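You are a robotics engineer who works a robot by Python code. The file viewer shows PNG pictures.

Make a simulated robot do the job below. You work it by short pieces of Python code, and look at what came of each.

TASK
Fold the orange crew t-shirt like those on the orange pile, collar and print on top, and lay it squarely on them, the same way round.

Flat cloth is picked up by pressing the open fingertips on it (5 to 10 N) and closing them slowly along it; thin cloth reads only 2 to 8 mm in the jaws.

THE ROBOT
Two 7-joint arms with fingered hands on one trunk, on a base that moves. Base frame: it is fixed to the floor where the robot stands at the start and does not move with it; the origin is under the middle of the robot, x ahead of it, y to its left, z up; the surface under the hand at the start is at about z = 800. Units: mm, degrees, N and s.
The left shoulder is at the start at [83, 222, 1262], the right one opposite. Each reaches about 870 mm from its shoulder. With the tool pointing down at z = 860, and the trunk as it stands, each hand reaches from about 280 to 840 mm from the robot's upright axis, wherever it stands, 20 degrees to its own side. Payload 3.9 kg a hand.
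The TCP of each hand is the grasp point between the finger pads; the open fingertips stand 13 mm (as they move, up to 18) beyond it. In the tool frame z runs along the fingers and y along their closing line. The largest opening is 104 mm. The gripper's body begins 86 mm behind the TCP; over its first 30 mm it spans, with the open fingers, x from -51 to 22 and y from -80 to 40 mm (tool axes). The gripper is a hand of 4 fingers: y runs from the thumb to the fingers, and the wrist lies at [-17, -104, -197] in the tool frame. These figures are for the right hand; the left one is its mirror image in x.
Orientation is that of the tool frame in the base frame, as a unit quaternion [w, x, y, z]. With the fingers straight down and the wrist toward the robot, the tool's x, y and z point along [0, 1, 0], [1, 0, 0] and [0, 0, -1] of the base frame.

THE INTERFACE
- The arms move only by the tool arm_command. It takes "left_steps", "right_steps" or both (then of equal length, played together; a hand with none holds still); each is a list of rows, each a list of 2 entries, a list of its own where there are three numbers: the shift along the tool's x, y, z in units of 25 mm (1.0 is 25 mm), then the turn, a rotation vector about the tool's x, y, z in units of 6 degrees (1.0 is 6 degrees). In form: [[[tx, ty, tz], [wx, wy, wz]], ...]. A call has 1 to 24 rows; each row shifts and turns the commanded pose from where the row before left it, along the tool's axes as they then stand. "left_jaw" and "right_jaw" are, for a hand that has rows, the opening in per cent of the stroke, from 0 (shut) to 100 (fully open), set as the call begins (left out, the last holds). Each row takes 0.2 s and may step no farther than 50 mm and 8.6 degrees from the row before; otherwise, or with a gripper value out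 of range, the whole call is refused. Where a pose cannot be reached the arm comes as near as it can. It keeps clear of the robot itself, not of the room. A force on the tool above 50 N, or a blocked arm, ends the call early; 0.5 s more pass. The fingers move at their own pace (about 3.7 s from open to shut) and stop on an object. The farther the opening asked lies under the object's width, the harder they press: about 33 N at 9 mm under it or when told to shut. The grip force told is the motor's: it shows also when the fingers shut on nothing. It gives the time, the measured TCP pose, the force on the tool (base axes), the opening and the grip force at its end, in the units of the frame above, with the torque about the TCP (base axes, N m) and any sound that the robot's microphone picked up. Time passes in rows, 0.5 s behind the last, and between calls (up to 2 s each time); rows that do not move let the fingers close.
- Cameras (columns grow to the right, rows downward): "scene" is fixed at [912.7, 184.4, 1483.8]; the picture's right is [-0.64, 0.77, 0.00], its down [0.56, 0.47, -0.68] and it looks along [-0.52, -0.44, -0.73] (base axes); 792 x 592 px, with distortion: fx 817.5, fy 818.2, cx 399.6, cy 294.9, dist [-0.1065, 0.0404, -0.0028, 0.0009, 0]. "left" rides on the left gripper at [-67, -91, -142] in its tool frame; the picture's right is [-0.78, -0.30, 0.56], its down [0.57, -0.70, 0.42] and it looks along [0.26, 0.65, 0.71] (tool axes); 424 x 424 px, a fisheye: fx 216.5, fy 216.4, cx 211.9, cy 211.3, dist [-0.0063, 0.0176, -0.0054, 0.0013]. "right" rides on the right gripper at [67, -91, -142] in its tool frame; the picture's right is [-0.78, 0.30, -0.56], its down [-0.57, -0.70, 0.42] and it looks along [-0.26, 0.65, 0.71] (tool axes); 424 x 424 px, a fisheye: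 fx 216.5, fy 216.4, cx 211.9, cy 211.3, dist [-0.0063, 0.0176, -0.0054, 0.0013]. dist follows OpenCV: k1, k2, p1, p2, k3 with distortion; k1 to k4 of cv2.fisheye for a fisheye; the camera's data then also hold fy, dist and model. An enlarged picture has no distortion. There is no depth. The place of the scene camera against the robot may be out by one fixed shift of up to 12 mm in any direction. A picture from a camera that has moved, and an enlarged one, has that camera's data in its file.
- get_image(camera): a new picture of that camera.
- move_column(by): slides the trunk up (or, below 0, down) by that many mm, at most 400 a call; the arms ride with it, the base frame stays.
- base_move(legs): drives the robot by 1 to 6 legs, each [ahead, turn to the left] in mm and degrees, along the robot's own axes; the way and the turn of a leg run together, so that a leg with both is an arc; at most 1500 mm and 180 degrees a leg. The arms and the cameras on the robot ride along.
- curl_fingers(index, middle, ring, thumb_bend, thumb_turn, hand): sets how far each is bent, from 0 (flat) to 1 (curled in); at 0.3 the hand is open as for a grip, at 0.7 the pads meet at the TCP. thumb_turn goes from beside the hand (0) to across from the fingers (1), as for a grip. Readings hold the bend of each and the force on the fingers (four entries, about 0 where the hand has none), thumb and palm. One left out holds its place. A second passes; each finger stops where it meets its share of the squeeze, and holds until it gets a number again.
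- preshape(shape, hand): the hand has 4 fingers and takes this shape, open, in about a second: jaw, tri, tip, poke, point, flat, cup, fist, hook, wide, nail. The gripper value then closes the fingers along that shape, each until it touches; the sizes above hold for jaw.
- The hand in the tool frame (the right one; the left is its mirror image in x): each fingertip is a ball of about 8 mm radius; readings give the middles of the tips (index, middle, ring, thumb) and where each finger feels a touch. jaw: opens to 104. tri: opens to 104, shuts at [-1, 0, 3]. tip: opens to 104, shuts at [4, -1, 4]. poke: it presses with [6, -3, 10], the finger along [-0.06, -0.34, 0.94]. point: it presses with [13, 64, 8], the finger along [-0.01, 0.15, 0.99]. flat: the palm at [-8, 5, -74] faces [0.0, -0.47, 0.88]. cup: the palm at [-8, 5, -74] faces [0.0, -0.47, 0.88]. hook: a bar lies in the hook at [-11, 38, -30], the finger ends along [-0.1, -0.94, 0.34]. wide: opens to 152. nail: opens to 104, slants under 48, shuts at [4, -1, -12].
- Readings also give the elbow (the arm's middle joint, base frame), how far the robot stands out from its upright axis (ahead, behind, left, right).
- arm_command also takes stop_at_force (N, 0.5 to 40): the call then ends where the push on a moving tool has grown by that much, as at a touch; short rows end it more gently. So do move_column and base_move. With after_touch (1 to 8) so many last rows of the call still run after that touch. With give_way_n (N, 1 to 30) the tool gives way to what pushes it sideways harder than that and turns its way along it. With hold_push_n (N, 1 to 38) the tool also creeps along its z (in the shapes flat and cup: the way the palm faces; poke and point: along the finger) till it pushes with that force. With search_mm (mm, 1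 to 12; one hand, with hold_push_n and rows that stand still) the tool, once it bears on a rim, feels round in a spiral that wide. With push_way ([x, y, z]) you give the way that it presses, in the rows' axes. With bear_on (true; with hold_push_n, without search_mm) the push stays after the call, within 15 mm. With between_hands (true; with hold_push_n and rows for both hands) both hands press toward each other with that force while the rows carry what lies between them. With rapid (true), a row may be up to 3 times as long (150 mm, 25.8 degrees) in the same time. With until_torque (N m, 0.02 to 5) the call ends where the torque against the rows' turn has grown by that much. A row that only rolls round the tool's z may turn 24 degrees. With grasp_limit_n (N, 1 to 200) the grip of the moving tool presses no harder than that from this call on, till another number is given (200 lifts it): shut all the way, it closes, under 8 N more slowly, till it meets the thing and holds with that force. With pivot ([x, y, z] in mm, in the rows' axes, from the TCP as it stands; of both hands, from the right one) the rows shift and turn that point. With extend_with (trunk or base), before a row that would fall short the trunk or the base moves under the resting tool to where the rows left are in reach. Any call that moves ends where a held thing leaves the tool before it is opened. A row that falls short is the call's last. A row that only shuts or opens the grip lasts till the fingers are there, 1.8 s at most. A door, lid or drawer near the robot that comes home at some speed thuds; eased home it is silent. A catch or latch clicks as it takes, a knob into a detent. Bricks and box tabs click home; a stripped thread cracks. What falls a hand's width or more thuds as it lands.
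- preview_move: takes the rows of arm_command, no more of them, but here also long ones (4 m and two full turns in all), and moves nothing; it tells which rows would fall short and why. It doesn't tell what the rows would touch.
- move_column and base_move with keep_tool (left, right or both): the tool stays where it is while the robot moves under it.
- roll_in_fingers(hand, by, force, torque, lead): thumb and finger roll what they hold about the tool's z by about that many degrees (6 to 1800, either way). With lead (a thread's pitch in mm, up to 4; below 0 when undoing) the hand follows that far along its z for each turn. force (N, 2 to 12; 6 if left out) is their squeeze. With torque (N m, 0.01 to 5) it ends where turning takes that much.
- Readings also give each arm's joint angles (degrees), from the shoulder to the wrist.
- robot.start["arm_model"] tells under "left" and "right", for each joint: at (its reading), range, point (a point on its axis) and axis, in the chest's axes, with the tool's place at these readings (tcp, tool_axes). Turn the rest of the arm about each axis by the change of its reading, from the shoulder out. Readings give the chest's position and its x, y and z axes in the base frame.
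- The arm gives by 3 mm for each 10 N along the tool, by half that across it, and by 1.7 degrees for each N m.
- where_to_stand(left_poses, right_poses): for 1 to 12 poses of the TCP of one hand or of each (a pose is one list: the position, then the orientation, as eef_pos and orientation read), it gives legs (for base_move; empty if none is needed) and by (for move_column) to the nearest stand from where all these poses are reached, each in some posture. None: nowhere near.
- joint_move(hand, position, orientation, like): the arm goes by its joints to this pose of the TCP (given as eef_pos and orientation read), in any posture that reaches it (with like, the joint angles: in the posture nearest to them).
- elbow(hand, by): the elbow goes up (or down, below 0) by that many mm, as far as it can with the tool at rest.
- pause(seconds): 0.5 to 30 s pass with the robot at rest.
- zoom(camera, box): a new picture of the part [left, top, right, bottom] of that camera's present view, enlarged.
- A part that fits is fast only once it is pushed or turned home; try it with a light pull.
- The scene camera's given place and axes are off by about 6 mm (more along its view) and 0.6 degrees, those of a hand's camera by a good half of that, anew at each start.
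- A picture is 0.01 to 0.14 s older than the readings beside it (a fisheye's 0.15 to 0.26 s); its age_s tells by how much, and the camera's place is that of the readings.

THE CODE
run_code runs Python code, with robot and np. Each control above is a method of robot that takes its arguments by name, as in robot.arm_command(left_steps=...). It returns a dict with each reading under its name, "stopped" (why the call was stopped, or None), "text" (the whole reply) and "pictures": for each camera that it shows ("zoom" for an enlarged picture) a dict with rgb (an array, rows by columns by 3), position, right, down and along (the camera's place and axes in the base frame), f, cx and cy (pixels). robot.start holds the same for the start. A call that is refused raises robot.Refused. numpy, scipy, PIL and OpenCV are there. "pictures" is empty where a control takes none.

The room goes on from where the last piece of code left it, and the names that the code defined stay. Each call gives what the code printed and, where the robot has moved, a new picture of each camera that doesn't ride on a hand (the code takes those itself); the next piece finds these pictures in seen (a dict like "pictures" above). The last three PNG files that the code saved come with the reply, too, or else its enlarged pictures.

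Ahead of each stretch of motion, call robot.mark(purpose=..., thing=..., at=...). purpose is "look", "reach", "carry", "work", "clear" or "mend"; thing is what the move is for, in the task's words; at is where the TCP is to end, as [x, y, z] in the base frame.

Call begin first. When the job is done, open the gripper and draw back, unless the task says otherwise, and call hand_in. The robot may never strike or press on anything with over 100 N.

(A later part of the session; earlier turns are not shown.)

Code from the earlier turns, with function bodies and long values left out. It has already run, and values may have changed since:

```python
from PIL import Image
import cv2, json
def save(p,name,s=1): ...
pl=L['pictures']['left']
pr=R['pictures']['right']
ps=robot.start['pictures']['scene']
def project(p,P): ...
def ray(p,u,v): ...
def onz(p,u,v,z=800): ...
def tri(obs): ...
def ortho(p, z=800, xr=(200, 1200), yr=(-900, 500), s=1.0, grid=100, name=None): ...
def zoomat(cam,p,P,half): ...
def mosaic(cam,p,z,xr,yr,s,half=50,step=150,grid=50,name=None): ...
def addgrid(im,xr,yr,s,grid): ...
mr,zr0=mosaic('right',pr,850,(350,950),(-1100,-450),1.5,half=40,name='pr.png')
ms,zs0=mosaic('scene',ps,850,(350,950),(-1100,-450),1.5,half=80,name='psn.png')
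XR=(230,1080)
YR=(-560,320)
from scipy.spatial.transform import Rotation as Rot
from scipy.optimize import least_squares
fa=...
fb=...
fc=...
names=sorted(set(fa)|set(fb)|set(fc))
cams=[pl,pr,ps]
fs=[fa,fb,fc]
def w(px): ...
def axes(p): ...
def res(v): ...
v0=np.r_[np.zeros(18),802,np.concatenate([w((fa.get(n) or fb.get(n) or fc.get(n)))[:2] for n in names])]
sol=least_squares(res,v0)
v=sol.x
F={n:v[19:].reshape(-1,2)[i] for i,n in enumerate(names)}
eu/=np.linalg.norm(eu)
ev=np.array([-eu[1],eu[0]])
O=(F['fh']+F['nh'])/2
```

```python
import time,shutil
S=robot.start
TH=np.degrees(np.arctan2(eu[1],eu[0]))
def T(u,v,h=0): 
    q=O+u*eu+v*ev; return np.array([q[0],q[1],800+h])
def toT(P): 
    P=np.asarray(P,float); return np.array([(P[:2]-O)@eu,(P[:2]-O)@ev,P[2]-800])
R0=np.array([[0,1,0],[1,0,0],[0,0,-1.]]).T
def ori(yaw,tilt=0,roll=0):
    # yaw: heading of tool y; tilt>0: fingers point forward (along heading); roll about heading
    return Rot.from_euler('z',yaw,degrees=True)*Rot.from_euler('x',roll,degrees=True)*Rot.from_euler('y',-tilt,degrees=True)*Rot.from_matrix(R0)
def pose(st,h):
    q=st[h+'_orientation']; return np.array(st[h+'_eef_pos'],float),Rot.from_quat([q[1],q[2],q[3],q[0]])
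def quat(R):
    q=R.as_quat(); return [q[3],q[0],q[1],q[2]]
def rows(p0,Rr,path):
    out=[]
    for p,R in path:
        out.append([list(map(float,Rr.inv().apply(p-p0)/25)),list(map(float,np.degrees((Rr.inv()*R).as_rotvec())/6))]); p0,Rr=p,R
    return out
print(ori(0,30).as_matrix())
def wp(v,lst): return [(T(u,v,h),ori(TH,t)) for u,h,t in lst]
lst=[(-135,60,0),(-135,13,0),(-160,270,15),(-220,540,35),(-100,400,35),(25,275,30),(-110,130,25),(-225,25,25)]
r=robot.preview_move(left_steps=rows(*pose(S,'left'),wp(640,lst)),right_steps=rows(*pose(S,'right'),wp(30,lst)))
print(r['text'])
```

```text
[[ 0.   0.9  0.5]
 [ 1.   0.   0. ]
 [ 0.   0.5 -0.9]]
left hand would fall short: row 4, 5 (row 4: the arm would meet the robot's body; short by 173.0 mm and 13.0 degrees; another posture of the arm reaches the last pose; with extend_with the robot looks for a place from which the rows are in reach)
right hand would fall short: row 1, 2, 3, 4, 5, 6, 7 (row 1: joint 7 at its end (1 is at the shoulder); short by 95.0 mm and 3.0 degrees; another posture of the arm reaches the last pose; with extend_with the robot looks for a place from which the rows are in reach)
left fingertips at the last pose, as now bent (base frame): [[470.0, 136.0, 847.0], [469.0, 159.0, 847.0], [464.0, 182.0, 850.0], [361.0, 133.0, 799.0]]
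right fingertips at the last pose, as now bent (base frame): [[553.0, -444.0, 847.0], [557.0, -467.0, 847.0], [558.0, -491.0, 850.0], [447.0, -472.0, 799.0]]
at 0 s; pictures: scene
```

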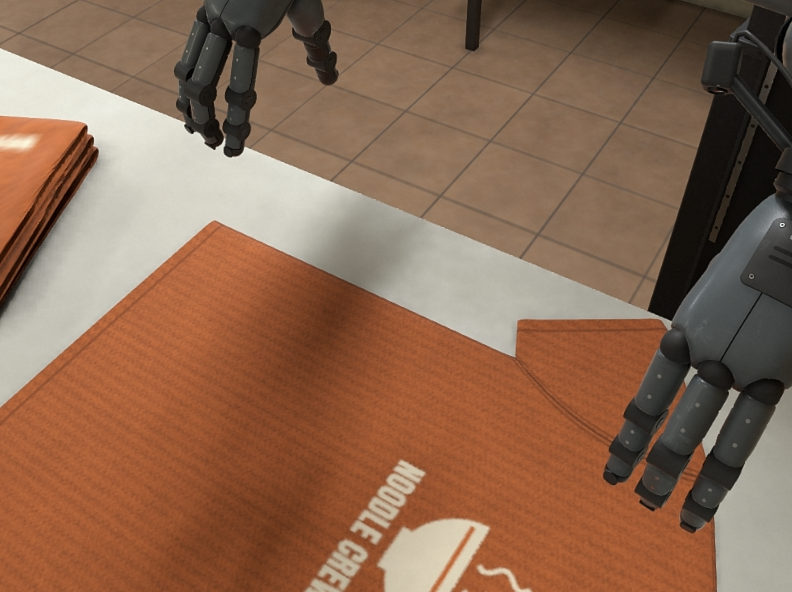

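```python
AM=S['arm_model']
def rodr(a,t):
    K=np.array([[0,-a[2],a[1]],[a[2],0,-a[0]],[-a[1],a[0],0]]); return np.eye(3)+np.sin(t)*K+(1-np.cos(t))*K@K
MD={}
for h in AM:
    m=AM[h]; ax=np.array(m['axis']); ax/=np.linalg.norm(ax,axis=1)[:,None]
    MD[h]=dict(at=np.array(m['at']),rg=np.array(m['range']),pt=np.array(m['point']),ax=ax,tcp=np.array(m['tcp']),R=Rot.from_matrix(np.array(m['tool_axes']).T).as_matrix())
def fk(h,q):
    m=MD[h]; Rm=np.eye(3); t=np.zeros(3); P=[];A=[]
    for i in range(7):
        P.append(Rm@m['pt'][i]+t); A.append(Rm@m['ax'][i])
        Ri=rodr(m['ax'][i],np.radians(q[i]-m['at'][i])); ti=m['pt'][i]-Ri@m['pt'][i]
        t=Rm@ti+t; Rm=Rm@Ri
    return Rm@m['tcp']+t,Rm@m['R'],np.array(P),np.array(A)
def chest(x,y,hd,z=1257.6): return np.array([x,y,z]),Rot.from_euler('z',hd,degrees=True).as_matrix()
def ik(h,p,R,ch,q0,it=60,center=0.3):
    c,Rc=ch; pt=Rc.T@(p-c); Rt=Rc.T@R.as_matrix(); q=np.array(q0,float); rg=MD[h]['rg']; mid=rg.mean(1); hw=(rg[:,1]-rg[:,0])/2
    for k in range(it):
        pp,Rr,P,A=fk(h,q)
        e=np.r_[(pt-pp)/200,Rot.from_matrix(Rt@Rr.T).as_rotvec()]
        J=np.vstack([np.cross(A,pp-P).T/200,A.T])
        Ji=J.T@np.linalg.inv(J@J.T+2e-3*np.eye(6))
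        n=np.linalg.norm(e); e2=e*min(1,0.5/(n+1e-9))
        g=-((q-mid)/hw)**5*center*(k<it-8)
        Jp=np.linalg.pinv(J); dq=Ji@e2+(np.eye(7)-Jp@J)@g
        q=np.clip(q+np.degrees(dq),rg[:,0],rg[:,1])
    pp,Rr,P,A=fk(h,q)
    err=np.linalg.norm(pt-pp)+200*np.linalg.norm(Rot.from_matrix(Rt@Rr.T).as_rotvec())
    return q,err,Rc@P[3]+c,np.min(np.minimum(q-rg[:,0],rg[:,1]-q))
def track(h,path,chs,q0,pr=True,**k):
    q=q0; out=[]
    for i,(p,R) in enumerate(path):
        ch=chs[i] if isinstance(chs,list) else chs
        q,e,el,mg=ik(h,p,R,ch,q,**k); out.append((q,e,el,mg))
        if pr: print(h[0],np.round(p),np.round(q),'err %.0f'%e,'elbow',np.round(el),'margin %.0f'%mg)
    return out
ch0=chest(0,0,0)
lst=[(-135,60,0),(-135,13,0),(-140,270,15),(-150,540,35),(-30,400,35),(95,275,30),(-40,130,25),(-155,25,25)]
track('left',wp(640,lst),ch0,MD['left']['at']);print()
track('right',wp(30,lst),ch0,MD['right']['at']);print()
track('right',wp(30,lst),ch0,[44,60,-36,100,60,-70,40]);
```

```text
l [504. 153. 860.] [ 12.  42. -47. 117.   3. -76.  68.] err 0 elbow [ 150.  397. 1038.] margin 27
l [504. 153. 813.] [  9.  38. -48. 110.  -2. -69.  68.] err 0 elbow [ 137.  383. 1024.] margin 34
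l [ 499.  152. 1070.] [ 10.  15. -28. 137. -16. -97.  37.] err 0 elbow [148. 283. 984.] margin 7
l [ 489.  150. 1340.] [  52.  -12.  -11.  133.  -37. -113.    4.] err 0 elbow [ 300.  118. 1097.] margin 2
l [ 608.  167. 1200.] [ 28.  13. -18. 125. -18. -85.  31.] err 0 elbow [ 238.  263. 1020.] margin 19
l [ 732.  185. 1075.] [ 32.  22. -23.  95. -10. -62.  46.] err 0 elbow [ 257.  305. 1045.] margin 45
l [598. 166. 930.] [  6.  24. -33. 108. -25. -59.  58.] err 0 elbow [127. 326. 991.] margin 36
l [484. 150. 825.] [-12.  28. -41. 107. -49. -50.  79.] err 0 elbow [ 28. 340. 995.] margin 37

r [ 589. -451.  860.] [  19.   69.  -32.   67.  -89.   36. -172.] err 130 elbow [ 164. -481. 1158.] margin 0
r [ 589. -451.  813.] [  19.   62.  -32.   60.  -89.   34. -172.] err 157 elbow [ 172. -464. 1129.] margin 0
r [ 584. -452. 1070.] [  -1.   78.    5.   89.  -90.   44. -172.] err 98 elbow [  98. -507. 1201.] margin 0
r [ 575. -454. 1340.] [   9.   79.   30.   89.  -90.   58. -172.] err 83 elbow [ 119. -508. 1224.] margin 0
r [ 693. -437. 1200.] [  25.   73.   -4.   77.  -90.   36. -172.] err 117 elbow [ 175. -489. 1198.] margin 0
r [ 817. -419. 1075.] [  53.   46.  -14.   30.  -88.   35. -172.] err 256 elbow [ 309. -386. 1180.] margin 0
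r [ 683. -438.  930.] [  18.   49.   -5.   60.  -90.   30. -172.] err 231 elbow [ 179. -434. 1088.] margin 0
r [ 570. -454.  825.] [   0.   31.   19.   64.  -90.   37. -172.] err 342 elbow [ 100. -380. 1015.] margin 0

r [ 589. -451.  860.] [ 16.  71. -35.  90.  63. -36.  13.] err 0 elbow [ 152. -485. 1160.] margin 54
r [ 589. -451.  813.] [ 17.  65. -37.  83.  61. -33.  10.] err 0 elbow [ 159. -472. 1134.] margin 61
r [ 584. -452. 1070.] [ -8.  98.  -4. 111.  75. -26.  23.] err 0 elbow [  90. -510. 1294.] margin 33
r [ 575. -454. 1340.] [ -2.  83.  34. 112.  81. -52.  13.] err 0 elbow [  91. -512. 1241.] margin 32
r [ 693. -437. 1200.] [ 24.  85. -18.  99.  65. -26.  24.] err 0 elbow [ 152. -503. 1246.] margin 45
r [ 817. -419. 1075.] [ 50.  55. -36.  61.  69. -27.  -1.] err 0 elbow [ 283. -418. 1185.] margin 59
r [ 683. -438.  930.] [ 18.  64. -31.  84.  50. -15.  18.] err 0 elbow [ 166. -471. 1136.] margin 60
r [ 570. -454.  825.] [ -5.  59. -23.  88.  36.  -3.  21.] err 0 elbow [  75. -465. 1098.] margin 56
at 0 s; pictures: none, as the robot has not moved
```

```python
def pv(**k):
    r=robot.preview_move(**k); return [l for l in r['text'].split('\n') if 'fingertips' not in l]
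for (u,h,t) in [(-220,400,30),(-220,400,50),(-220,340,30),(-200,400,40),(-180,400,40),(-150,540,45),(-150,540,65),(-200,310,30),(-200,450,50)]:
    lst=[(-135,60,0),(-135,13,0),((u-135)/2,h/2,t/2),(u,h,t),(u+250,h-250,30)]
    print((u,h,t),pv(left_steps=rows(*pose(S,'left'),wp(640,lst))))
```

```text
(-220, 400, 30) ["left hand would fall short: row 4, 5 (row 4: the arm would meet the robot's body; short by 125.0 mm and 9.0 degrees; another posture of the arm reaches the last pose; with extend_with the robot looks for a place from which the rows are in reach)"]
(-220, 400, 50) ["left hand would fall short: row 4, 5 (row 4: the arm would meet the robot's body; short by 135.0 mm and 17.0 degrees; another posture of the arm reaches the last pose; with extend_with the robot looks for a place from which the rows are in reach)"]
(-220, 340, 30) ["left hand would fall short: row 4, 5 (row 4: the arm would meet the robot's body; short by 90.0 mm and 8.0 degrees; another posture of the arm reaches the last pose; with extend_with the robot looks for a place from which the rows are in reach)"]
(-200, 400, 40) ["left hand would fall short: row 4, 5 (row 4: the arm would meet the robot's body; short by 114.0 mm and 11.0 degrees; another posture of the arm reaches the last pose; with extend_with the robot looks for a place from which the rows are in reach)"]
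(-180, 400, 40) ["left hand would fall short: row 4 (row 4: the arm would meet the robot's body; short by 79.0 mm and 8.0 degrees; another posture of the arm reaches the last pose; with extend_with the robot looks for a place from which the rows are in reach)"]
(-150, 540, 45) ['every row is in reach']
(-150, 540, 65) ["left hand would fall short: row 4 (row 4: the arm would meet the robot's body; short by 128.0 mm and 16.0 degrees; another posture of the arm reaches the last pose; with extend_with the robot looks for a place from which the rows are in reach)"]
(-200, 310, 30) ["left hand would fall short: row 4 (row 4: the arm would meet the robot's body; short by 46.0 mm and 5.0 degrees; another posture of the arm reaches the last pose; with extend_with the robot looks for a place from which the rows are in reach)"]
(-200, 450, 50) ["left hand would fall short: row 4, 5 (row 4: the arm would meet the robot's body; short by 158.0 mm and 17.0 degrees; another posture of the arm reaches the last pose; with extend_with the robot looks for a place from which the rows are in reach)"]
at 0 s; pictures: scene
```

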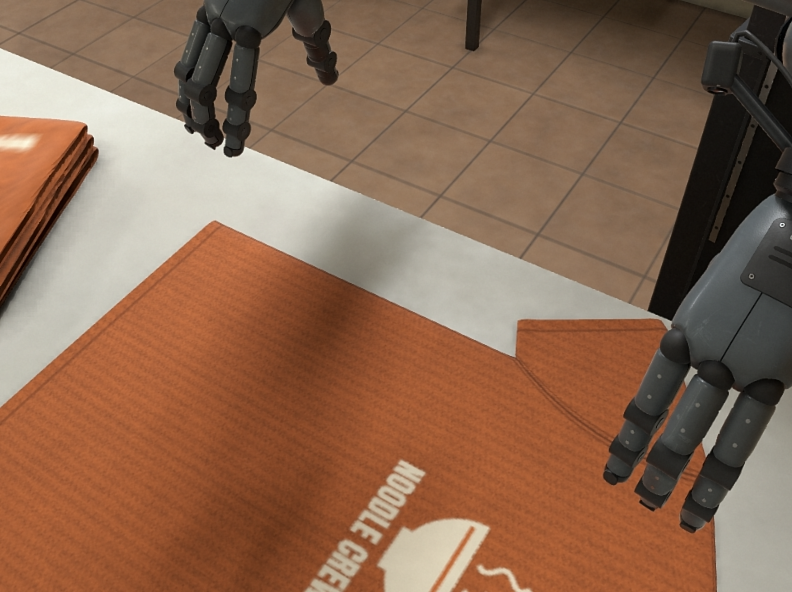

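```python
def dirv(a): return np.array([np.cos(np.radians(a)),np.sin(np.radians(a)),0])
GL,GR=T(-135,640),T(-135,30); DH=610
PH=-11.; MID=np.array([468,-141,800.])
def two(mid,yaw,s,h,tilt,d=DH,dy=0):
    c=mid+dirv(yaw)*s+np.array([0,0,h]); e=dirv(yaw+90)*d/2
    return (c+e,ori(yaw-dy,tilt)),(c-e,ori(yaw+dy,tilt))
M0=(GL+GR)/2
seq=[two(M0,TH,0,150,0),two(M0,TH,0,13,0),two((M0+MID)/2,(TH+PH)/2,10,270,12),two(MID,PH,20,535,25),two(MID,PH,140,400,25),two(MID,PH,265,275,25),two(MID,PH,130,140,25),two(MID,PH,0,25,25)]
oL=track('left',[s[0] for s in seq],ch0,MD['left']['at'])
oR=track('right',[s[1] for s in seq],ch0,[20,50,-45,105,25,-60,40])
print(pv(left_steps=rows(*pose(S,'left'),[s[0] for s in seq])))
# later stand
mid2=MID+dirv(PH)*125+dirv(PH+90)*18
PILE=np.array([566,-837,800.])
for C,h1,h2,cz in [((120,-600),40,10,1150),((130,-680),50,15,1150),((100,-550),35,0,1150)]:
    print(C)
    s2=[two(mid2,PH+90,0,15,0,190),two(mid2,PH+90,0,400,0,190)]
    s3=[two(PILE,32.4,330,420,20,190),two(PILE,32.4,150,200,20,190),two(PILE,32.4,0,75,20,190)]
    chs=[chest(*C,h1,cz)]*2+[chest(*C,h2,cz)]*3
    track('left',[s[0] for s in s2+s3],chs,oL[-1][0]); track('right',[s[1] for s in s2+s3],chs,oR[-1][0])
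```

```text
l [504. 153. 950.] [ 23.  52. -47. 129.  16. -85.  73.] err 0 elbow [ 192.  431. 1091.] margin 15
l [504. 153. 813.] [ 13.  43. -53. 111.   0. -69.  74.] err 0 elbow [ 155.  400. 1042.] margin 33
l [ 525.  159. 1070.] [ 26.  61. -36. 139.  22. -82.  65.] err 0 elbow [ 197.  457. 1135.] margin 5
l [ 546.  155. 1335.] [ 65.  85. -31. 135.  64. -72.  61.] err 0 elbow [ 211.  478. 1318.] margin 9
l [ 664.  132. 1200.] [ 60.  67. -51. 118.  36. -60.  63.] err 0 elbow [ 274.  442. 1247.] margin 26
l [ 786.  108. 1075.] [ 59.  43. -57.  82.  24. -43.  57.] err 0 elbow [ 328.  355. 1175.] margin 62
l [654. 134. 940.] [ 28.  47. -51. 102.  -4. -42.  68.] err 0 elbow [ 217.  408. 1083.] margin 42
l [526. 158. 825.] [ -2.  43. -43. 104. -34. -31.  76.] err 0 elbow [  80.  404. 1030.] margin 40
r [ 589. -451.  950.] [ 15.  78. -26.  98.  69. -45.  14.] err 0 elbow [ 140. -500. 1198.] margin 46
r [ 589. -451.  813.] [ 16.  63. -35.  83.  61. -34.   9.] err 0 elbow [ 157. -469. 1128.] margin 61
r [ 510. -450. 1070.] [-19.  65.  21. 126.  54. -59.  23.] err 0 elbow [  28. -488. 1146.] margin 18
r [ 429. -444. 1335.] [-21.  74.  64. 136.  72. -81.  35.] err 0 elbow [  26. -507. 1210.] margin 8
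r [ 547. -467. 1200.] [-12.  72.  27. 125.  47. -60.  38.] err 0 elbow [  58. -503. 1180.] margin 19
r [ 670. -491. 1075.] [ 14.  72. -15.  97.  34. -39.  46.] err 0 elbow [ 144. -491. 1172.] margin 47
r [ 537. -465.  940.] [-20.  57.  -3. 111.   5. -30.  55.] err 0 elbow [  13. -462. 1102.] margin 33
r [ 410. -440.  825.] [-39.  32.  -0. 110. -17. -12.  51.] err 0 elbow [ -94. -362. 1057.] margin 27
['every row is in reach']
(120, -600)
l [ 501. -129.  815.] [ 26.  10. -34.  93. -13. -99.  74.] err 0 elbow [ 138. -267.  903.] margin 16
l [ 501. -129. 1200.] [  82.  -23.   25.   79.  -60. -115.   26.] err 17 elbow [ 333. -355. 1109.] margin 0
l [ 794. -580. 1220.] [  93.   -1.  -38.   58.    7. -106.   68.] err 0 elbow [ 454. -437. 1175.] margin 9
l [ 642. -676. 1000.] [  50.  -19.  -55.   81.  -29. -115.   76.] err 7 elbow [ 367. -478.  979.] margin 0
l [ 515. -757.  875.] [  16.  -23.  -75.   72.  -51. -111.   87.] err 85 elbow [ 244. -497.  906.] margin 0
r [ 687. -165.  815.] [ 58.  28. -57.  68.  58. -51.   8.] err 0 elbow [ 567. -602. 1036.] margin 51
r [ 687. -165. 1200.] [ 99.  37. -57.  60.  88. -77.   7.] err 0 elbow [ 573. -573. 1252.] margin 38
r [ 896. -740. 1220.] [ 78.  68. -44.  81.  84. -60.   9.] err 0 elbow [ 477. -970. 1209.] margin 55
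r [ 744. -837. 1000.] [ 25. 112. -38. 124.  79. -12.  25.] err 0 elbow [  302. -1070.  1251.] margin 20
r [ 617. -917.  875.] [ 26. 125. -72. 135.  91.  19.  -2.] err 0 elbow [  261. -1058.  1293.] margin 9
(130, -680)
l [ 501. -129.  815.] [ 46.  20. -52.  80.  12. -89.  83.] err 0 elbow [ 120. -272.  975.] margin 26
l [ 501. -129. 1200.] [118.  46. -90.  83.  86. -90.  88.] err 0 elbow [ 118. -248. 1334.] margin 25
l [ 794. -580. 1220.] [120.  29. -89.  79.  66. -86.  93.] err 0 elbow [ 405. -400. 1327.] margin 29
l [ 642. -676. 1000.] [ 119.   19. -101.  112.   65.  -93.  137.] err 0 elbow [ 422. -442. 1304.] margin 22
l [ 515. -757.  875.] [ 120.   -8. -104.  110.   72.  -97.  161.] err 0 elbow [ 417. -565. 1249.] margin 11
r [ 687. -165.  815.] [ 59.  28. -54.  59.  57. -50.   9.] err 0 elbow [ 573. -604. 1041.] margin 51
r [ 687. -165. 1200.] [ 99.  36. -55.  50.  83. -78.   6.] err 0 elbow [ 569. -571. 1252.] margin 37
r [ 896. -740. 1220.] [ 78.  72. -48.  89.  78. -59.  21.] err 0 elbow [  509. -1030.  1215.] margin 55
r [ 744. -837. 1000.] [ 27. 115. -48. 130.  31. -11.  74.] err 0 elbow [  343. -1132.  1262.] margin 14
r [ 617. -917.  875.] [ 108.  144. -147.  131.  -30.    3.   90.] err 108 elbow [  199. -1146.  1177.] margin 0
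(100, -550)
l [ 501. -129.  815.] [  20.   -0.  -28.   94.  -27. -100.   70.] err 0 elbow [ 146. -274.  887.] margin 15
l [ 501. -129. 1200.] [  81.  -23.   24.   82.  -65. -115.   27.] err 58 elbow [ 333. -324. 1104.] margin 0
l [ 794. -580. 1220.] [  90.   -7.  -20.   51.  -17. -106.   61.] err 0 elbow [ 450. -462. 1157.] margin 9
l [ 642. -676. 1000.] [  51.  -19.  -47.   75.  -33. -115.   77.] err 6 elbow [ 369. -474.  985.] margin 0
l [ 515. -757.  875.] [  34.  -23.  -69.   65.  -35. -115.   97.] err 65 elbow [ 303. -479.  937.] margin 0
r [ 687. -165.  815.] [ 58.  29. -57.  70.  62. -50.   3.] err 0 elbow [ 547. -595. 1038.] margin 52
r [ 687. -165. 1200.] [ 99.  38. -56.  62.  91. -78.   4.] err 0 elbow [ 555. -566. 1251.] margin 37
r [ 896. -740. 1220.] [ 87.  47. -42.  56.  84. -63.  -8.] err 0 elbow [ 451. -887. 1214.] margin 52
r [ 744. -837. 1000.] [ 30.  79. -25. 109.  84. -39.  -0.] err 0 elbow [  277. -1044.  1116.] margin 35
r [ 617. -917.  875.] [-18.  68.   9. 119.  89. -37. -25.] err 0 elbow [  135. -1043.  1049.] margin 25
at 0 s; pictures: scene
```

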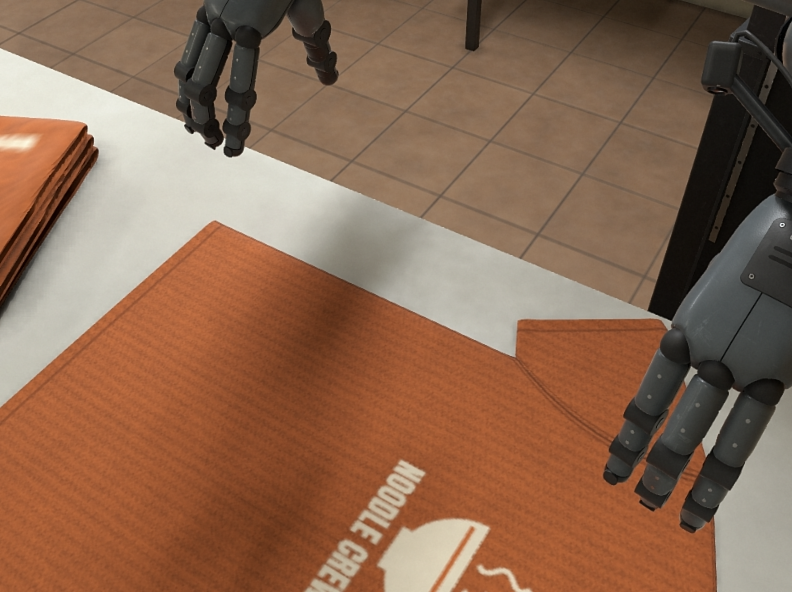

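```python
def show(r,keys=('eef_pos','force','opening','finger_force','finger forces','fingertips','joint angles','elbow')):
    print('t',r.get('clock'),'stopped',r['stopped'])
    for h in ('left','right'):
        print(' ',h,{k:r.get(h+'_'+k) for k in keys})
    print(' ',r.get('chest position'),r.get('robot x, y, heading'))
p=T(-135,30,130); R=ori(TH)
q,e,el,mg=ik('right',p,R,ch0,[15,45,-35,100,20,-60,45],center=0.05); print(q,e,el,mg)
robot.mark(purpose='reach',thing='orange crew t-shirt, hem on the near fold line',at=list(map(float,T(-135,30,13))))
st=robot.joint_move(hand='right',position=list(map(float,p)),orientation=list(map(float,quat(R))),like=list(map(float,q)))
print(st['text'])
```

```text
[ 11.8  70.9 -20.   96.3  64.4 -47.8  10.6] 1.5454934804647693e-13 [ 138.  -489.9 1162.9] 47.67263599723876
clock: 4.1
left_eef_pos: [593.5, 123.9, 1083.8]
left_orientation: [0.003, 0.708, 0.707, 0.0]
left_force: [0.0, -0.2, 0.2]
left_wrist_torque: [0.03, 0.01, 0.02]
left_opening: 103.6
left_finger_force: 0.0
left_shape: jaw
left_bend: [0.3, 0.3, 0.3, 0.3, 0.98]
left_finger forces: [0.0, 0.1, 0.0, 0.1, 0.0, 0.1]
left_fingertips: [[-12.3, 59.4, 2.3], [10.9, 59.9, 5.2], [35.3, 59.7, 0.0], [-0.2, -59.8, 0.9]]
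left_joint angles: [40.6, 38.2, -32.5, 116.4, 30.3, -96.7, 52.0]
left_elbow: [282.0, 362.8, 1104.1]
right_eef_pos: [589.5, -451.9, 929.9]
right_orientation: [-0.003, 0.655, 0.755, 0.001]
right_force: [0.0, 0.3, 0.9]
right_wrist_torque: [-0.06, 0.06, -0.01]
right_opening: 103.6
right_finger_force: 0.0
right_shape: jaw
right_bend: [0.3, 0.3, 0.3, 0.3, 0.98]
right_finger forces: [0.1, 0.1, 0.0, 0.0, 0.1, 0.1]
right_fingertips: [[11.9, 59.2, 3.0], [-10.8, 60.2, 4.2], [-35.1, 59.8, 0.3], [0.8, -59.5, 0.6]]
right_joint angles: [11.4, 70.0, -18.8, 96.1, 64.4, -48.7, 9.8]
right_elbow: [137.9, -489.0, 1159.2]
trunk travel left (down, up): [-710.0, 230.0]
robot x, y, heading: [2.1, -1.8, -0.2]
stands out: [670.0, 240.0, 440.0, 560.0]
chest position: [0.4, -0.0, 1257.9]
chest axes: [[1.0, 0.0, -0.0002], [0.0, 1.0, 0.0], [0.0002, 0.0, 1.0]]
at 4 s; pictures: scene
```

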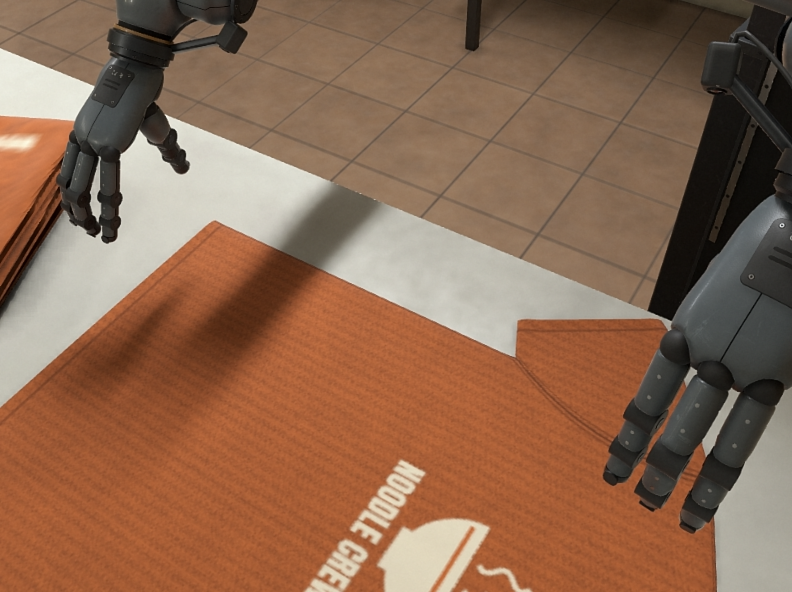

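```python
def getim(c): return robot.get_image(camera=c)['pictures'][c]
pr2=getim('right')
save(pr2,'r.png',2)
a,_=mosaic('right',pr2,800,(330,1000),(-800,-100),1.4,half=60,name='b.png')
print(pv(left_steps=rows(*pose(st,'left'),[s[0] for s in seq]),right_steps=rows(*pose(st,'right'),[s[1] for s in seq])))
print(F['nh'],F['fh'])
```

```text
['every row is in reach']
[ 481.8 -497. ] [ 972.8 -427.5]
at 4 s; pictures: scene, r.png, b.png
```

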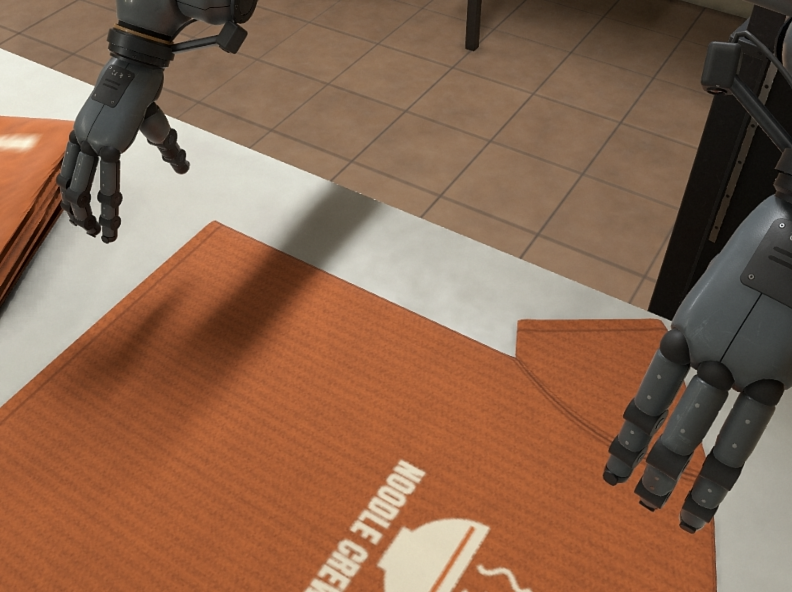

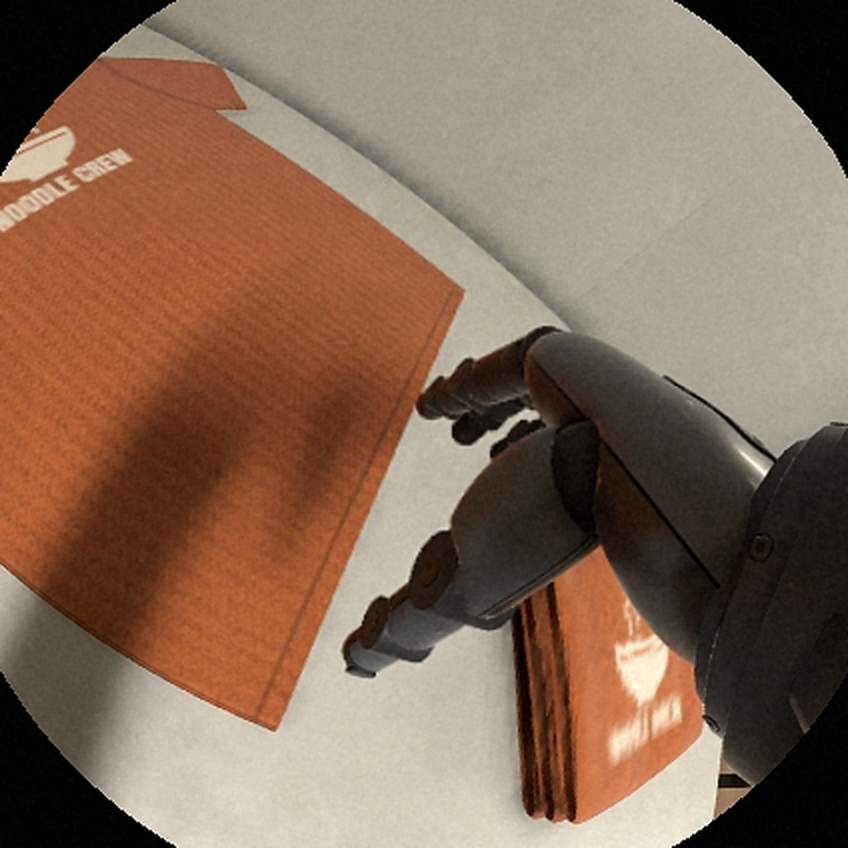

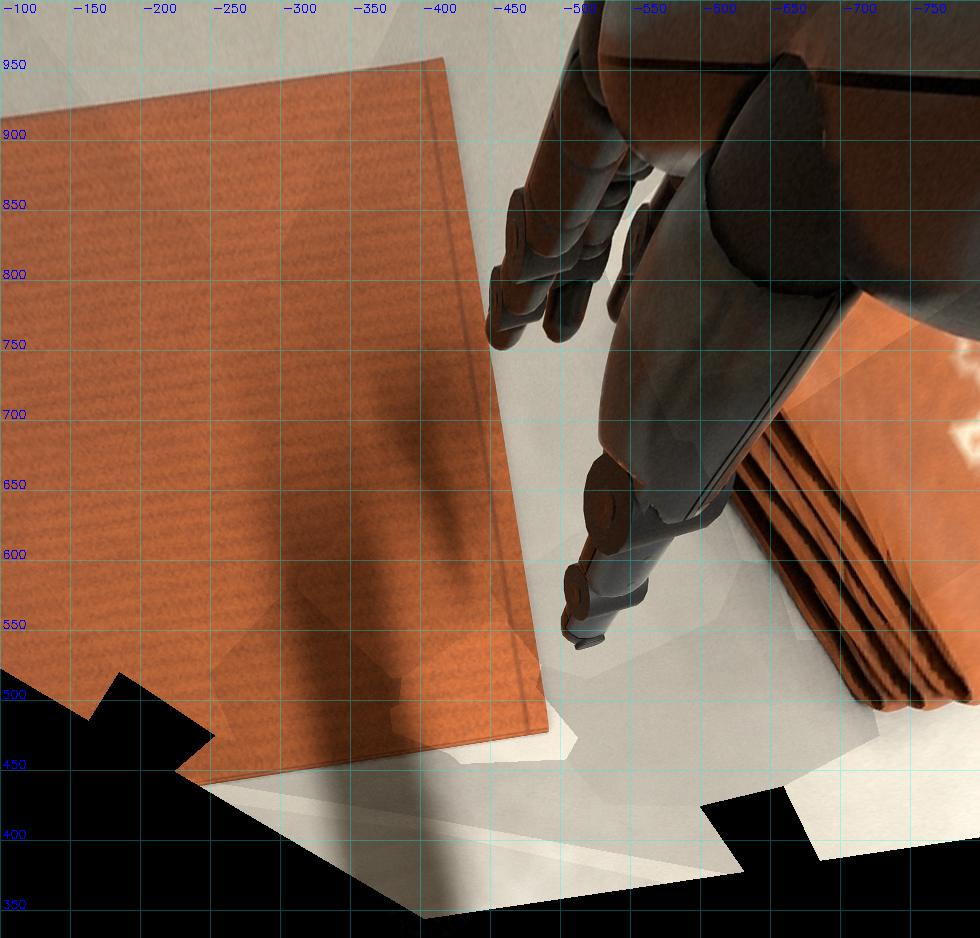

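```python
from scipy.spatial.transform import Slerp
from scipy.interpolate import PchipInterpolator
def spline(start,wps,n,ease=True,ts=None):
    P=np.array([start[0]]+[w_[0] for w_ in wps]); Rs=Rot.concatenate([start[1]]+[w_[1] for w_ in wps])
    if ts is None:
        d=np.linalg.norm(np.diff(P,axis=0),axis=1)+1e-3; ts=np.r_[0,np.cumsum(d)]
    ts=np.array(ts,float); ts/=ts[-1]
    x=np.arange(1,n+1)/n
    if ease:
        a=0.2; vm=1/(1-a)
        x=np.where(x<a,vm*x*x/(2*a),np.where(x>1-a,1-vm*(1-x)**2/(2*a),vm*(x-a/2)))
    x=np.clip(x,0,1)
    Pi=PchipInterpolator(ts,P)(x); Ri=Slerp(ts,Rs)(x)
    return [(Pi[i],Ri[i]) for i in range(n)]
def go(Lw=None,Rw=None,n=8,ts=None,ease=True,hold=0,check=True,**k):
    global st
    a={}
    for h,w_ in (('left',Lw),('right',Rw)):
        if w_ is not None:
            s0=pose(st,h); a[h+'_steps']=rows(*s0,spline(s0,w_,n,ease,ts))+[[[0,0,0],[0,0,0]]]*hold
    if check:
        t=pv(**a)
        if t!=['every row is in reach']: print(t); raise RuntimeError('short')
    st=robot.arm_command(**a,**k); return st
robot.mark(purpose='reach',thing='orange crew t-shirt, shoulder and hem on the near fold line',at=list(map(float,T(-135,640,13))))
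go([(T(-135,640,34),ori(TH))],[(T(-135,30,34),ori(TH))],n=10,left_jaw=52,right_jaw=52)
show(st)
pl3,pr3=getim('left'),getim('right'); save(pl3,'l.png',2); save(pr3,'r.png',2)
```

```text
t 5.2 stopped stopped in row 4 (left hand): the arm was blocked; the commanded pose is now the measured one
  left {'eef_pos': [580.0, 127.0, 1049.1], 'force': [0.0, 0.1, -0.2], 'opening': 57.1, 'finger_force': 3.1, 'finger forces': [0.0, 0.0, 0.0, 0.0, 0.1, 0.1], 'fingertips': [[-10.0, 35.8, 3.6], [10.6, 35.5, 3.9], [33.9, 35.4, -0.3], [0.4, -37.3, 3.1]], 'joint angles': [35.4, 38.8, -34.4, 118.6, 26.5, -94.2, 53.7], 'elbow': [261.0, 370.8, 1088.0]}
  right {'eef_pos': [589.3, -451.1, 915.8], 'force': [-0.2, 0.4, 0.5], 'opening': 57.1, 'finger_force': 3.6, 'finger forces': [0.0, 0.0, 0.0, 0.0, 0.1, 0.1], 'fingertips': [[10.8, 36.1, 4.1], [-11.3, 36.2, 4.0], [-33.1, 36.0, -0.3], [0.3, -37.2, 2.5]], 'joint angles': [11.4, 68.6, -19.8, 95.0, 63.3, -47.6, 9.3], 'elbow': [138.9, -486.0, 1152.1]}
  [0.3, -0.5, 1257.9] [2.1, -1.8, -0.2]
at 5 s; pictures: scene, l.png, r.png
```

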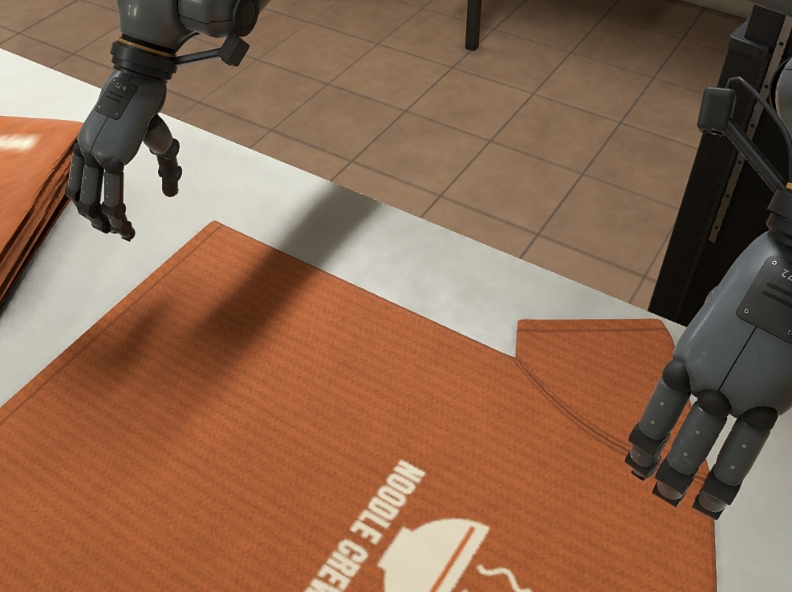

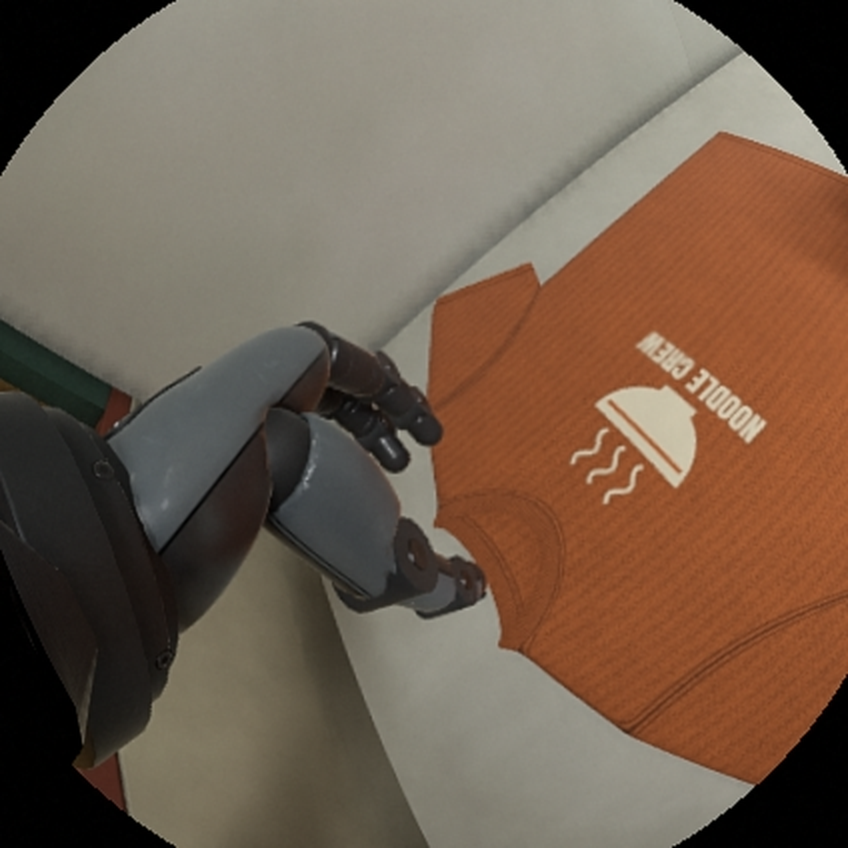

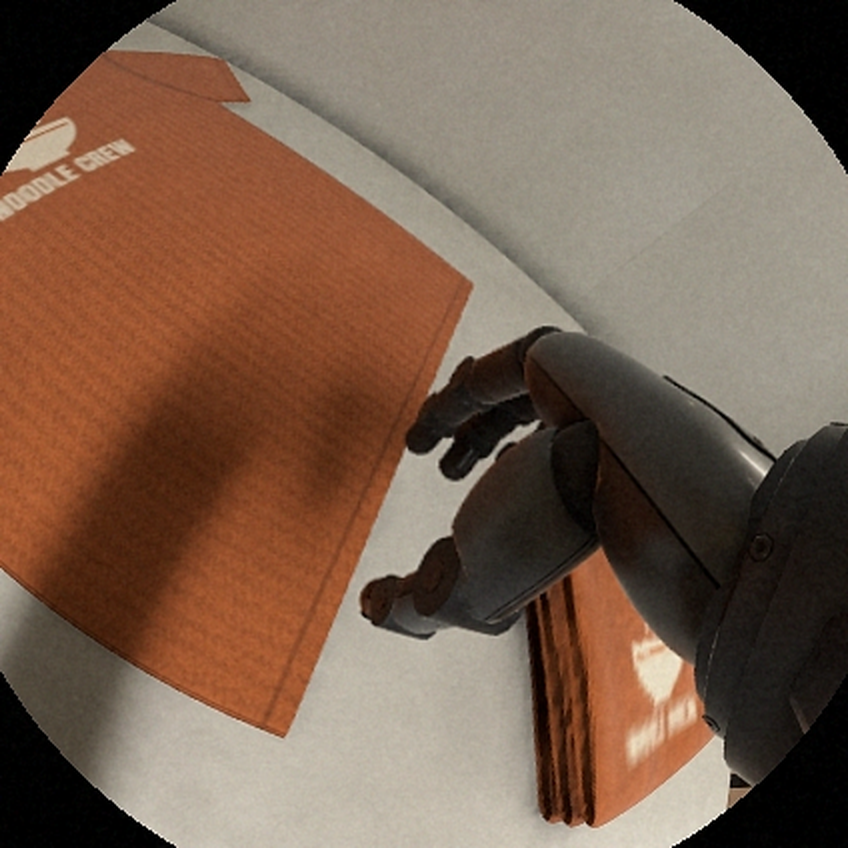

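```python
print(st['text'])
za=robot.zoom(camera='left',box=[0,130,110,240])['pictures']['zoom']
zb=robot.zoom(camera='left',box=[0,314,110,424])['pictures']['zoom']
zc=robot.zoom(camera='scene',box=[560,0,792,340])['pictures']['zoom']
save(za,'z1.png',1.5);save(zb,'z2.png',1.5);save(zc,'z3.png')
for (u,v) in [(0,170),(55,200),(60,205),(50,390),(60,400)]:
    d=ray(pl3,u,v); print((u,v),np.round(d,2), onz(pl3,u,v,0) if d[2]<0 else None)
```

```text
clock: 5.2
left_eef_pos: [580.0, 127.0, 1049.1]
left_orientation: [0.001, 0.701, 0.713, -0.001]
left_force: [0.0, 0.1, -0.2]
left_wrist_torque: [-0.01, -0.01, 0.0]
left_opening: 57.1
left_finger_force: 3.1
left_shape: jaw
left_bend: [0.49, 0.49, 0.49, 0.47, 1.0]
left_finger forces: [0.0, 0.0, 0.0, 0.0, 0.1, 0.1]
left_fingertips: [[-10.0, 35.8, 3.6], [10.6, 35.5, 3.9], [33.9, 35.4, -0.3], [0.4, -37.3, 3.1]]
left_joint angles: [35.4, 38.8, -34.4, 118.6, 26.5, -94.2, 53.7]
left_elbow: [261.0, 370.8, 1088.0]
right_eef_pos: [589.3, -451.1, 915.8]
right_orientation: [-0.003, 0.655, 0.756, 0.002]
right_force: [-0.2, 0.4, 0.5]
right_wrist_torque: [-0.07, 0.0, -0.03]
right_opening: 57.1
right_finger_force: 3.6
right_shape: jaw
right_bend: [0.48, 0.49, 0.49, 0.47, 0.99]
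right_finger forces: [0.0, 0.0, 0.0, 0.0, 0.1, 0.1]
right_fingertips: [[10.8, 36.1, 4.1], [-11.3, 36.2, 4.0], [-33.1, 36.0, -0.3], [0.3, -37.2, 2.5]]
right_joint angles: [11.4, 68.6, -19.8, 95.0, 63.3, -47.6, 9.3]
right_elbow: [138.9, -486.0, 1152.1]
left joints allow a turn about the tool's z of: [230.0, -100.0]
right joints allow a turn about the tool's z of: [170.0, -80.0]
the left forearm leant on something, up to 14 N
trunk travel left (down, up): [-711.0, 229.0]
robot x, y, heading: [2.1, -1.8, -0.2]
stands out: [660.0, 240.0, 450.0, 560.0]
chest position: [0.3, -0.5, 1257.9]
chest axes: [[1.0, -0.0001, -0.0002], [0.0001, 1.0, 0.0004], [0.0002, -0.0004, 1.0]]
stops so far: 1
stopped in row 4 (left hand): the arm was blocked; the commanded pose is now the measured one
(0, 170) [0.7 0.7 0.1] None
(55, 200) [ 0.7  0.7 -0.1] [6123.2 5608.4    0. ]
(60, 205) [ 0.7  0.7 -0.2] [5122.9 4703.6    0. ]
(50, 390) [-0.   1.  -0.3] [ 458.4 4232.7    0. ]
(60, 400) [-0.1  0.9 -0.3] [ 311.1 3739.6    0. ]
at 5 s; pictures: z1.png, z2.png, z3.png
```

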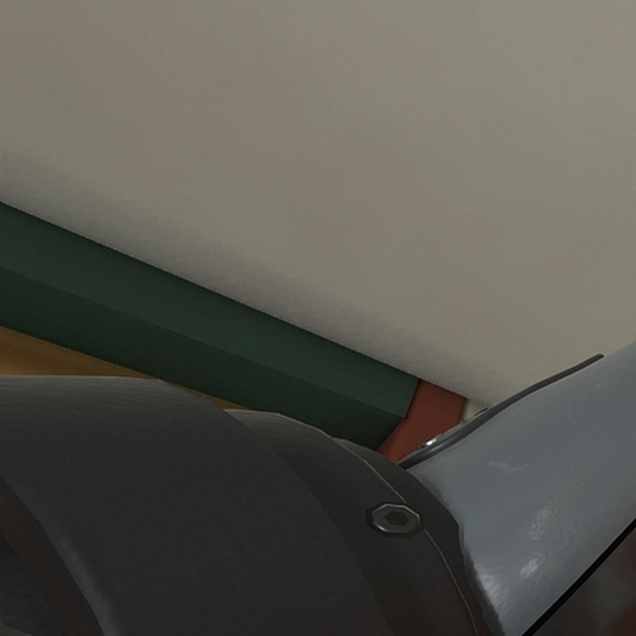

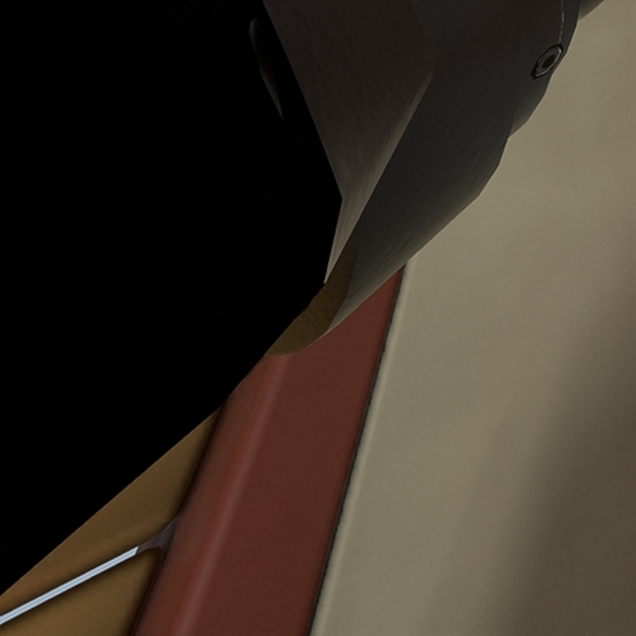

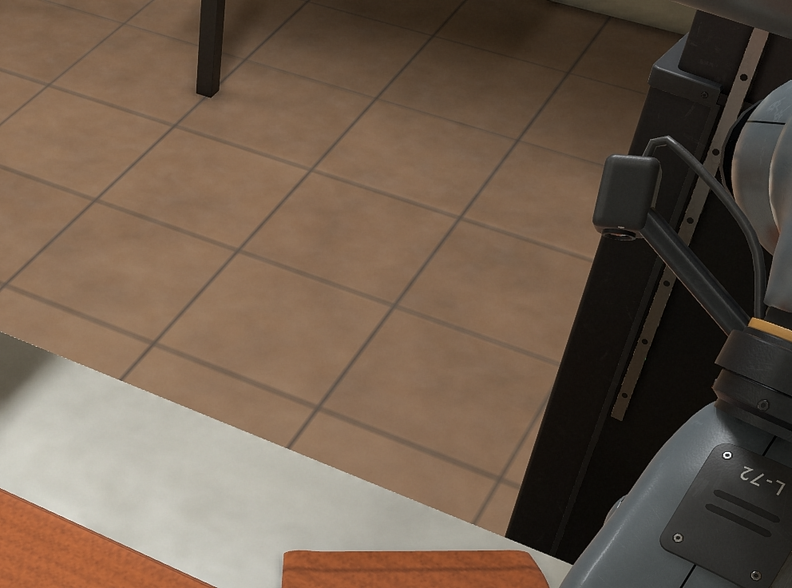

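```python
def persp(p,yaw,pitch,f=300,W=900,H=700):
    al=np.array([np.cos(np.radians(yaw))*np.cos(np.radians(pitch)),np.sin(np.radians(yaw))*np.cos(np.radians(pitch)),np.sin(np.radians(pitch))])
    ri=np.cross(al,[0,0,1]); ri/=np.linalg.norm(ri); dn=np.cross(al,ri)
    U,V=np.meshgrid(np.arange(W)-W/2,np.arange(H)-H/2)
    P=p['position']+1000*(al+U[...,None]/f*ri+V[...,None]/f*dn)
    uv=project(p,P).astype(np.float32)
    im=cv2.remap(np.ascontiguousarray(p['rgb']),uv[...,0],uv[...,1],cv2.INTER_CUBIC)
    return dict(rgb=im,position=p['position'],right=ri,down=dn,along=al,f=f,cx=W/2,cy=H/2)
def gam(im,g=0.6): return (255*(im/255.)**g).astype(np.uint8)
A1=persp(pl,75,-25,450);A2=persp(pl3,75,-25,450);A3=persp(pr,55,-15,700)
for a,n in ((A1,'z1'),(A2,'z2'),(A3,'z3')): Image.fromarray(gam(a['rgb'])).save(n+'.png')
print(toT(st['left_elbow']),toT([0,0,0]))
```

```text
[-344.8  890.2  288. ] [-655.3  559.7 -800. ]
at 5 s; pictures: z1.png, z2.png, z3.png
```

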